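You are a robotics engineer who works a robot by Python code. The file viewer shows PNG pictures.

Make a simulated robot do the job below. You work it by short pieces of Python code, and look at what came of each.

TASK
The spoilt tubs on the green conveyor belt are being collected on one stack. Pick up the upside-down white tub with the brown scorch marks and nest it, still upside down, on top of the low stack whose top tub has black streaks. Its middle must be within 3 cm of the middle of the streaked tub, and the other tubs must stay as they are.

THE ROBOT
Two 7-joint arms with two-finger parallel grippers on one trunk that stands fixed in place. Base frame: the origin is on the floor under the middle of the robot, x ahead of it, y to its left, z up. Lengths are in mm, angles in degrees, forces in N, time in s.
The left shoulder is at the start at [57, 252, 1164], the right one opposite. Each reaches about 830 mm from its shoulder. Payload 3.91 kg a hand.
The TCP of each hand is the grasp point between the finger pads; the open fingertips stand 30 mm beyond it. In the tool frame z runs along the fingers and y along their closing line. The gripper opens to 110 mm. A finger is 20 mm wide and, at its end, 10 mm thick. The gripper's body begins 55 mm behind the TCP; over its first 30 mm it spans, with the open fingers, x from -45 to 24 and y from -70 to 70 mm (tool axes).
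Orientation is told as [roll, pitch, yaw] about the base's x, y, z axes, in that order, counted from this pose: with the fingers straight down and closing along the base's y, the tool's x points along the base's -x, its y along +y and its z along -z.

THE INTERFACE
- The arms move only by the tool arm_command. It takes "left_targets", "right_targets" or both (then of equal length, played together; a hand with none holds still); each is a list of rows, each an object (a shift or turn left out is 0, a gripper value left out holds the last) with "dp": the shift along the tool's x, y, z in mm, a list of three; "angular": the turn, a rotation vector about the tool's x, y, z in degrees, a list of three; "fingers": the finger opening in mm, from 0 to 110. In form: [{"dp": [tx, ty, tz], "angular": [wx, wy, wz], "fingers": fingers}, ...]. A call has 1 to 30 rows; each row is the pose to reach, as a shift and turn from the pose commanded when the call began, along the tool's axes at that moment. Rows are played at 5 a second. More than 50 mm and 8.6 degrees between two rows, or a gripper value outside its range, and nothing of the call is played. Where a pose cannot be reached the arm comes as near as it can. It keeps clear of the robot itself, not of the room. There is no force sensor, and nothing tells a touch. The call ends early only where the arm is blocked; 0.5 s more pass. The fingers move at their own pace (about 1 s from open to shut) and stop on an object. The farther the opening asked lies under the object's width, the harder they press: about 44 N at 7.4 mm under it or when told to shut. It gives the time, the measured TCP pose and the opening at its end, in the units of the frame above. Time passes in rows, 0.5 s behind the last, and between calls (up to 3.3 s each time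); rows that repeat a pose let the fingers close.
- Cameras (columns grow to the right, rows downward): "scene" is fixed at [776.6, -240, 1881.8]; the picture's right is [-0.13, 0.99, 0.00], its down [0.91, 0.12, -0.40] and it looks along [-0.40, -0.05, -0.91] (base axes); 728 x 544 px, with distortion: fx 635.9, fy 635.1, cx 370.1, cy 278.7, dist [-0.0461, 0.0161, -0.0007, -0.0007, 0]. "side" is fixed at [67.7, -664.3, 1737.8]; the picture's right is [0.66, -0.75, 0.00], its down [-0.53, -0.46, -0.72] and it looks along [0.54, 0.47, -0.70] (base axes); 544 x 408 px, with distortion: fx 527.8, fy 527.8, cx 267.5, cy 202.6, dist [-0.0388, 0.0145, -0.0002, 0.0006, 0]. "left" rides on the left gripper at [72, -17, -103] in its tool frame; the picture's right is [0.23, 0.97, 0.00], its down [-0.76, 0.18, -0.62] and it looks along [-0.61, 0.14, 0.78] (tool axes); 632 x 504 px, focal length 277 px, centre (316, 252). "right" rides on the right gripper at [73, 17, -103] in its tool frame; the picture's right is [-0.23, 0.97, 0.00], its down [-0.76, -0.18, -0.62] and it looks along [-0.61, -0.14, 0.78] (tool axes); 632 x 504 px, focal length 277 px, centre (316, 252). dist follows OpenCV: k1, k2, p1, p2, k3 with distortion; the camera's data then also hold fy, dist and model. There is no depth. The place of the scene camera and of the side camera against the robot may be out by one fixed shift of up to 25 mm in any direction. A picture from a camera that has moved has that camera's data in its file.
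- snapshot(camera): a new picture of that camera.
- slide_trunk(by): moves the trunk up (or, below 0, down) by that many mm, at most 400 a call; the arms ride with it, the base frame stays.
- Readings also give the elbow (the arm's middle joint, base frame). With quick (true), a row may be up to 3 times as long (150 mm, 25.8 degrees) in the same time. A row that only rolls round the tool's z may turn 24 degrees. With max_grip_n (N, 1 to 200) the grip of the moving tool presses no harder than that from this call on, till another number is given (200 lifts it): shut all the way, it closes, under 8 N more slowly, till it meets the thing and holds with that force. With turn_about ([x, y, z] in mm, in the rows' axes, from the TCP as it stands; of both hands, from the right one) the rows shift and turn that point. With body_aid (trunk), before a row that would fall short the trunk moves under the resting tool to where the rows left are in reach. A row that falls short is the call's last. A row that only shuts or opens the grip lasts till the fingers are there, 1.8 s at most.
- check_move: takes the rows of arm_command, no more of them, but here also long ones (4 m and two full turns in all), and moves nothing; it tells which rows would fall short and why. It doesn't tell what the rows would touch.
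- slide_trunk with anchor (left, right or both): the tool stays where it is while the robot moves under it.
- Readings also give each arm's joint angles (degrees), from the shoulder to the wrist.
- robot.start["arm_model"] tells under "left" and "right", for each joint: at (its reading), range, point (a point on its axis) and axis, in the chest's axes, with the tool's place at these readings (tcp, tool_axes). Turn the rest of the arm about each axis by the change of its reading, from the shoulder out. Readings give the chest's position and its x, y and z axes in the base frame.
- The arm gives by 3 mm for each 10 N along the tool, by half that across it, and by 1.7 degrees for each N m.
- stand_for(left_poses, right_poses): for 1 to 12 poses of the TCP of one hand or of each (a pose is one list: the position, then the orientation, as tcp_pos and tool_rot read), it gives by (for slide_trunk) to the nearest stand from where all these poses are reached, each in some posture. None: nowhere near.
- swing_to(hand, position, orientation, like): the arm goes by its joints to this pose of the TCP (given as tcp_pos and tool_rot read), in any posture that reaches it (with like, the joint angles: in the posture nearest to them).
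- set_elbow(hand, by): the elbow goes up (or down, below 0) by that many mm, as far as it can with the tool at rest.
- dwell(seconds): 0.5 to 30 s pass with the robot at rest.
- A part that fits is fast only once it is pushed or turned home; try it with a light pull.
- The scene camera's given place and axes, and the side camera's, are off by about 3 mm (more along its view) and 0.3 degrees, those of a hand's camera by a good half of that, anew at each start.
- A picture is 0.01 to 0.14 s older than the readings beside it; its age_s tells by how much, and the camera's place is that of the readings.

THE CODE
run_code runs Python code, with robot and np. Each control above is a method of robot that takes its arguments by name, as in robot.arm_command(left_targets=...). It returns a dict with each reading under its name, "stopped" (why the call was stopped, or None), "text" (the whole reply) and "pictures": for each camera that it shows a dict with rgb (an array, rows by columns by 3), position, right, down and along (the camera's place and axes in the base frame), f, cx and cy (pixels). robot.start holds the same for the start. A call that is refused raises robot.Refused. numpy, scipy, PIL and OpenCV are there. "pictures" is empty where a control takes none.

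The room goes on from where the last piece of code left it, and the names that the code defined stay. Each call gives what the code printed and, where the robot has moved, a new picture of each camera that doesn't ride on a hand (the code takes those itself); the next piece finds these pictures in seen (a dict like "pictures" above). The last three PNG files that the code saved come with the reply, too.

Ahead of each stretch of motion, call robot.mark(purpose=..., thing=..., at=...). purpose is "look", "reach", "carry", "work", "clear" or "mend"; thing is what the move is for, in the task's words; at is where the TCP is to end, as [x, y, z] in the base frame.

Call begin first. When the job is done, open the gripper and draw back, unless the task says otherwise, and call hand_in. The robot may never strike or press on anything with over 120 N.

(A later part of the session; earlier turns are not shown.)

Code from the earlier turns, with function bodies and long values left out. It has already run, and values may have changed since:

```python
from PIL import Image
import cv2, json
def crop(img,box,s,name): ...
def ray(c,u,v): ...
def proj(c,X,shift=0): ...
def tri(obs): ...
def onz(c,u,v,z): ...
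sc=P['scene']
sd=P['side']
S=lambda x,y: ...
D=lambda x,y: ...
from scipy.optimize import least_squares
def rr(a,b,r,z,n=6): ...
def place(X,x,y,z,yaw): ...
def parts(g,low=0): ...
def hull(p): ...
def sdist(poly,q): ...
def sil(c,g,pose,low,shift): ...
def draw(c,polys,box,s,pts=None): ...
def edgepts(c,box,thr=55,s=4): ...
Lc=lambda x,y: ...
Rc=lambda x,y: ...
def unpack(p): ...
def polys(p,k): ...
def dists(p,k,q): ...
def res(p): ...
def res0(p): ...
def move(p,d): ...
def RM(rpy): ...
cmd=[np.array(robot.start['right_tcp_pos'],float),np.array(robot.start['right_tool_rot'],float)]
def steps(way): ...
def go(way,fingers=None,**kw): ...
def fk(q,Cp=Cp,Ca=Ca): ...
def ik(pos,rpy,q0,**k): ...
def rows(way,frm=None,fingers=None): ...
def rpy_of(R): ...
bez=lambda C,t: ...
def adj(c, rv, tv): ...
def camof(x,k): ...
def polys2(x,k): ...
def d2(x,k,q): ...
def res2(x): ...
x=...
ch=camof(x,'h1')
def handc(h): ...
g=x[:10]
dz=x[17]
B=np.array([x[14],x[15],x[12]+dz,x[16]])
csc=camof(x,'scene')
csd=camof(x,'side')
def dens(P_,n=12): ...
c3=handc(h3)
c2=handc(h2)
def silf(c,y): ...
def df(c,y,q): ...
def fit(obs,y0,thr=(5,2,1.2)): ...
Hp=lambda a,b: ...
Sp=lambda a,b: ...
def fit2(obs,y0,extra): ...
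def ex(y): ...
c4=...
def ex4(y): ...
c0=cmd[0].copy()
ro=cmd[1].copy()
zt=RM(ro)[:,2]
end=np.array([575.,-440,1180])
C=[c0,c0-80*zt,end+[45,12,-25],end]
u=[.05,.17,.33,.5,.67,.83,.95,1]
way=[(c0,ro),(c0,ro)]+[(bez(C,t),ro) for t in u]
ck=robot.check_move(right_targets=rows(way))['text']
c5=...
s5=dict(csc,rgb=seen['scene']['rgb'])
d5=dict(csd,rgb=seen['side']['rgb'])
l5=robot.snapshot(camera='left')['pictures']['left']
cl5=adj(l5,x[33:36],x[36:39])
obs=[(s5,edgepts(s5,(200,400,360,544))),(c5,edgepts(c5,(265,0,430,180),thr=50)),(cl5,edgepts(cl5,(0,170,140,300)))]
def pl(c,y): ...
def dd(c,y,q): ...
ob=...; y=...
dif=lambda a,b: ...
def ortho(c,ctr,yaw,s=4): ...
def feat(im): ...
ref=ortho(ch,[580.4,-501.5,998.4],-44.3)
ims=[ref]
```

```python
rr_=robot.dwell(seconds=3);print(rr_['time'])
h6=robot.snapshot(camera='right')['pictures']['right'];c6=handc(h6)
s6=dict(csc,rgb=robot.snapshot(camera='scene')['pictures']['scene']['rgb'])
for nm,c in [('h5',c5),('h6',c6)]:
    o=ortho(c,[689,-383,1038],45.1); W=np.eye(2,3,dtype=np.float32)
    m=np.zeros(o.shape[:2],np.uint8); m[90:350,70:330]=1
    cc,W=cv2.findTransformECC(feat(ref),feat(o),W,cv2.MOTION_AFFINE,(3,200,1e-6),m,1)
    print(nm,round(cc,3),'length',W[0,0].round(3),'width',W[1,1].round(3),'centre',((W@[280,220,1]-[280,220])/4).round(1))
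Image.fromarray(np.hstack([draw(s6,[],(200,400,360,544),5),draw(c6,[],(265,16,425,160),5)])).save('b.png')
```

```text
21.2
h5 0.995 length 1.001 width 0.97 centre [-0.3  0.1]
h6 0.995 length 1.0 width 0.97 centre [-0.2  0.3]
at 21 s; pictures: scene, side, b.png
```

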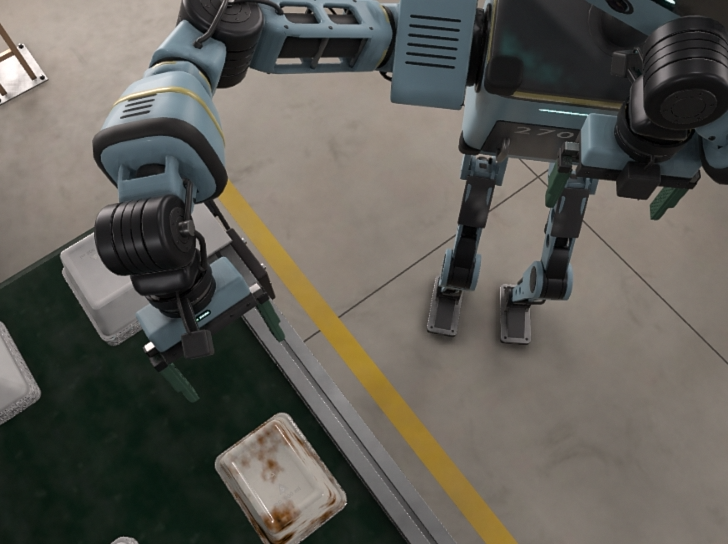

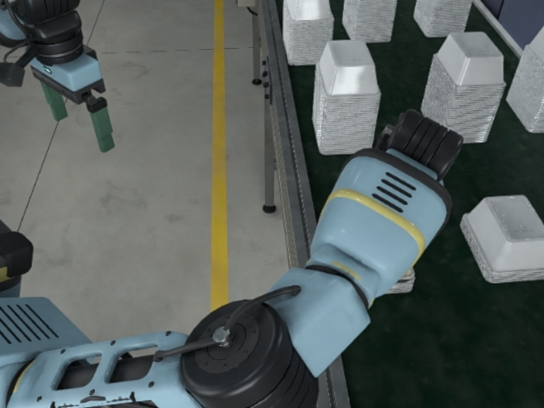

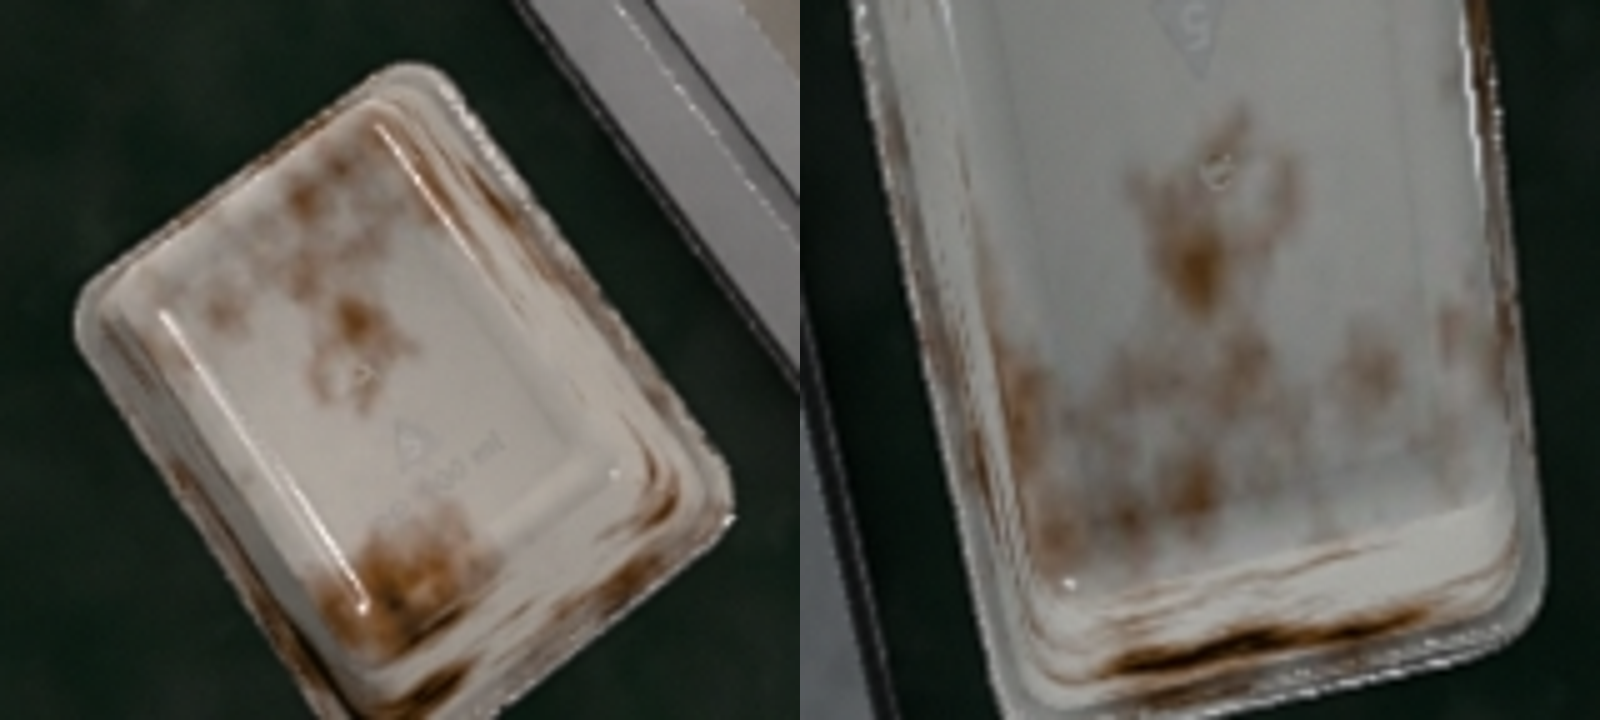

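Request:
hand_in()

```text
Handed in.
```

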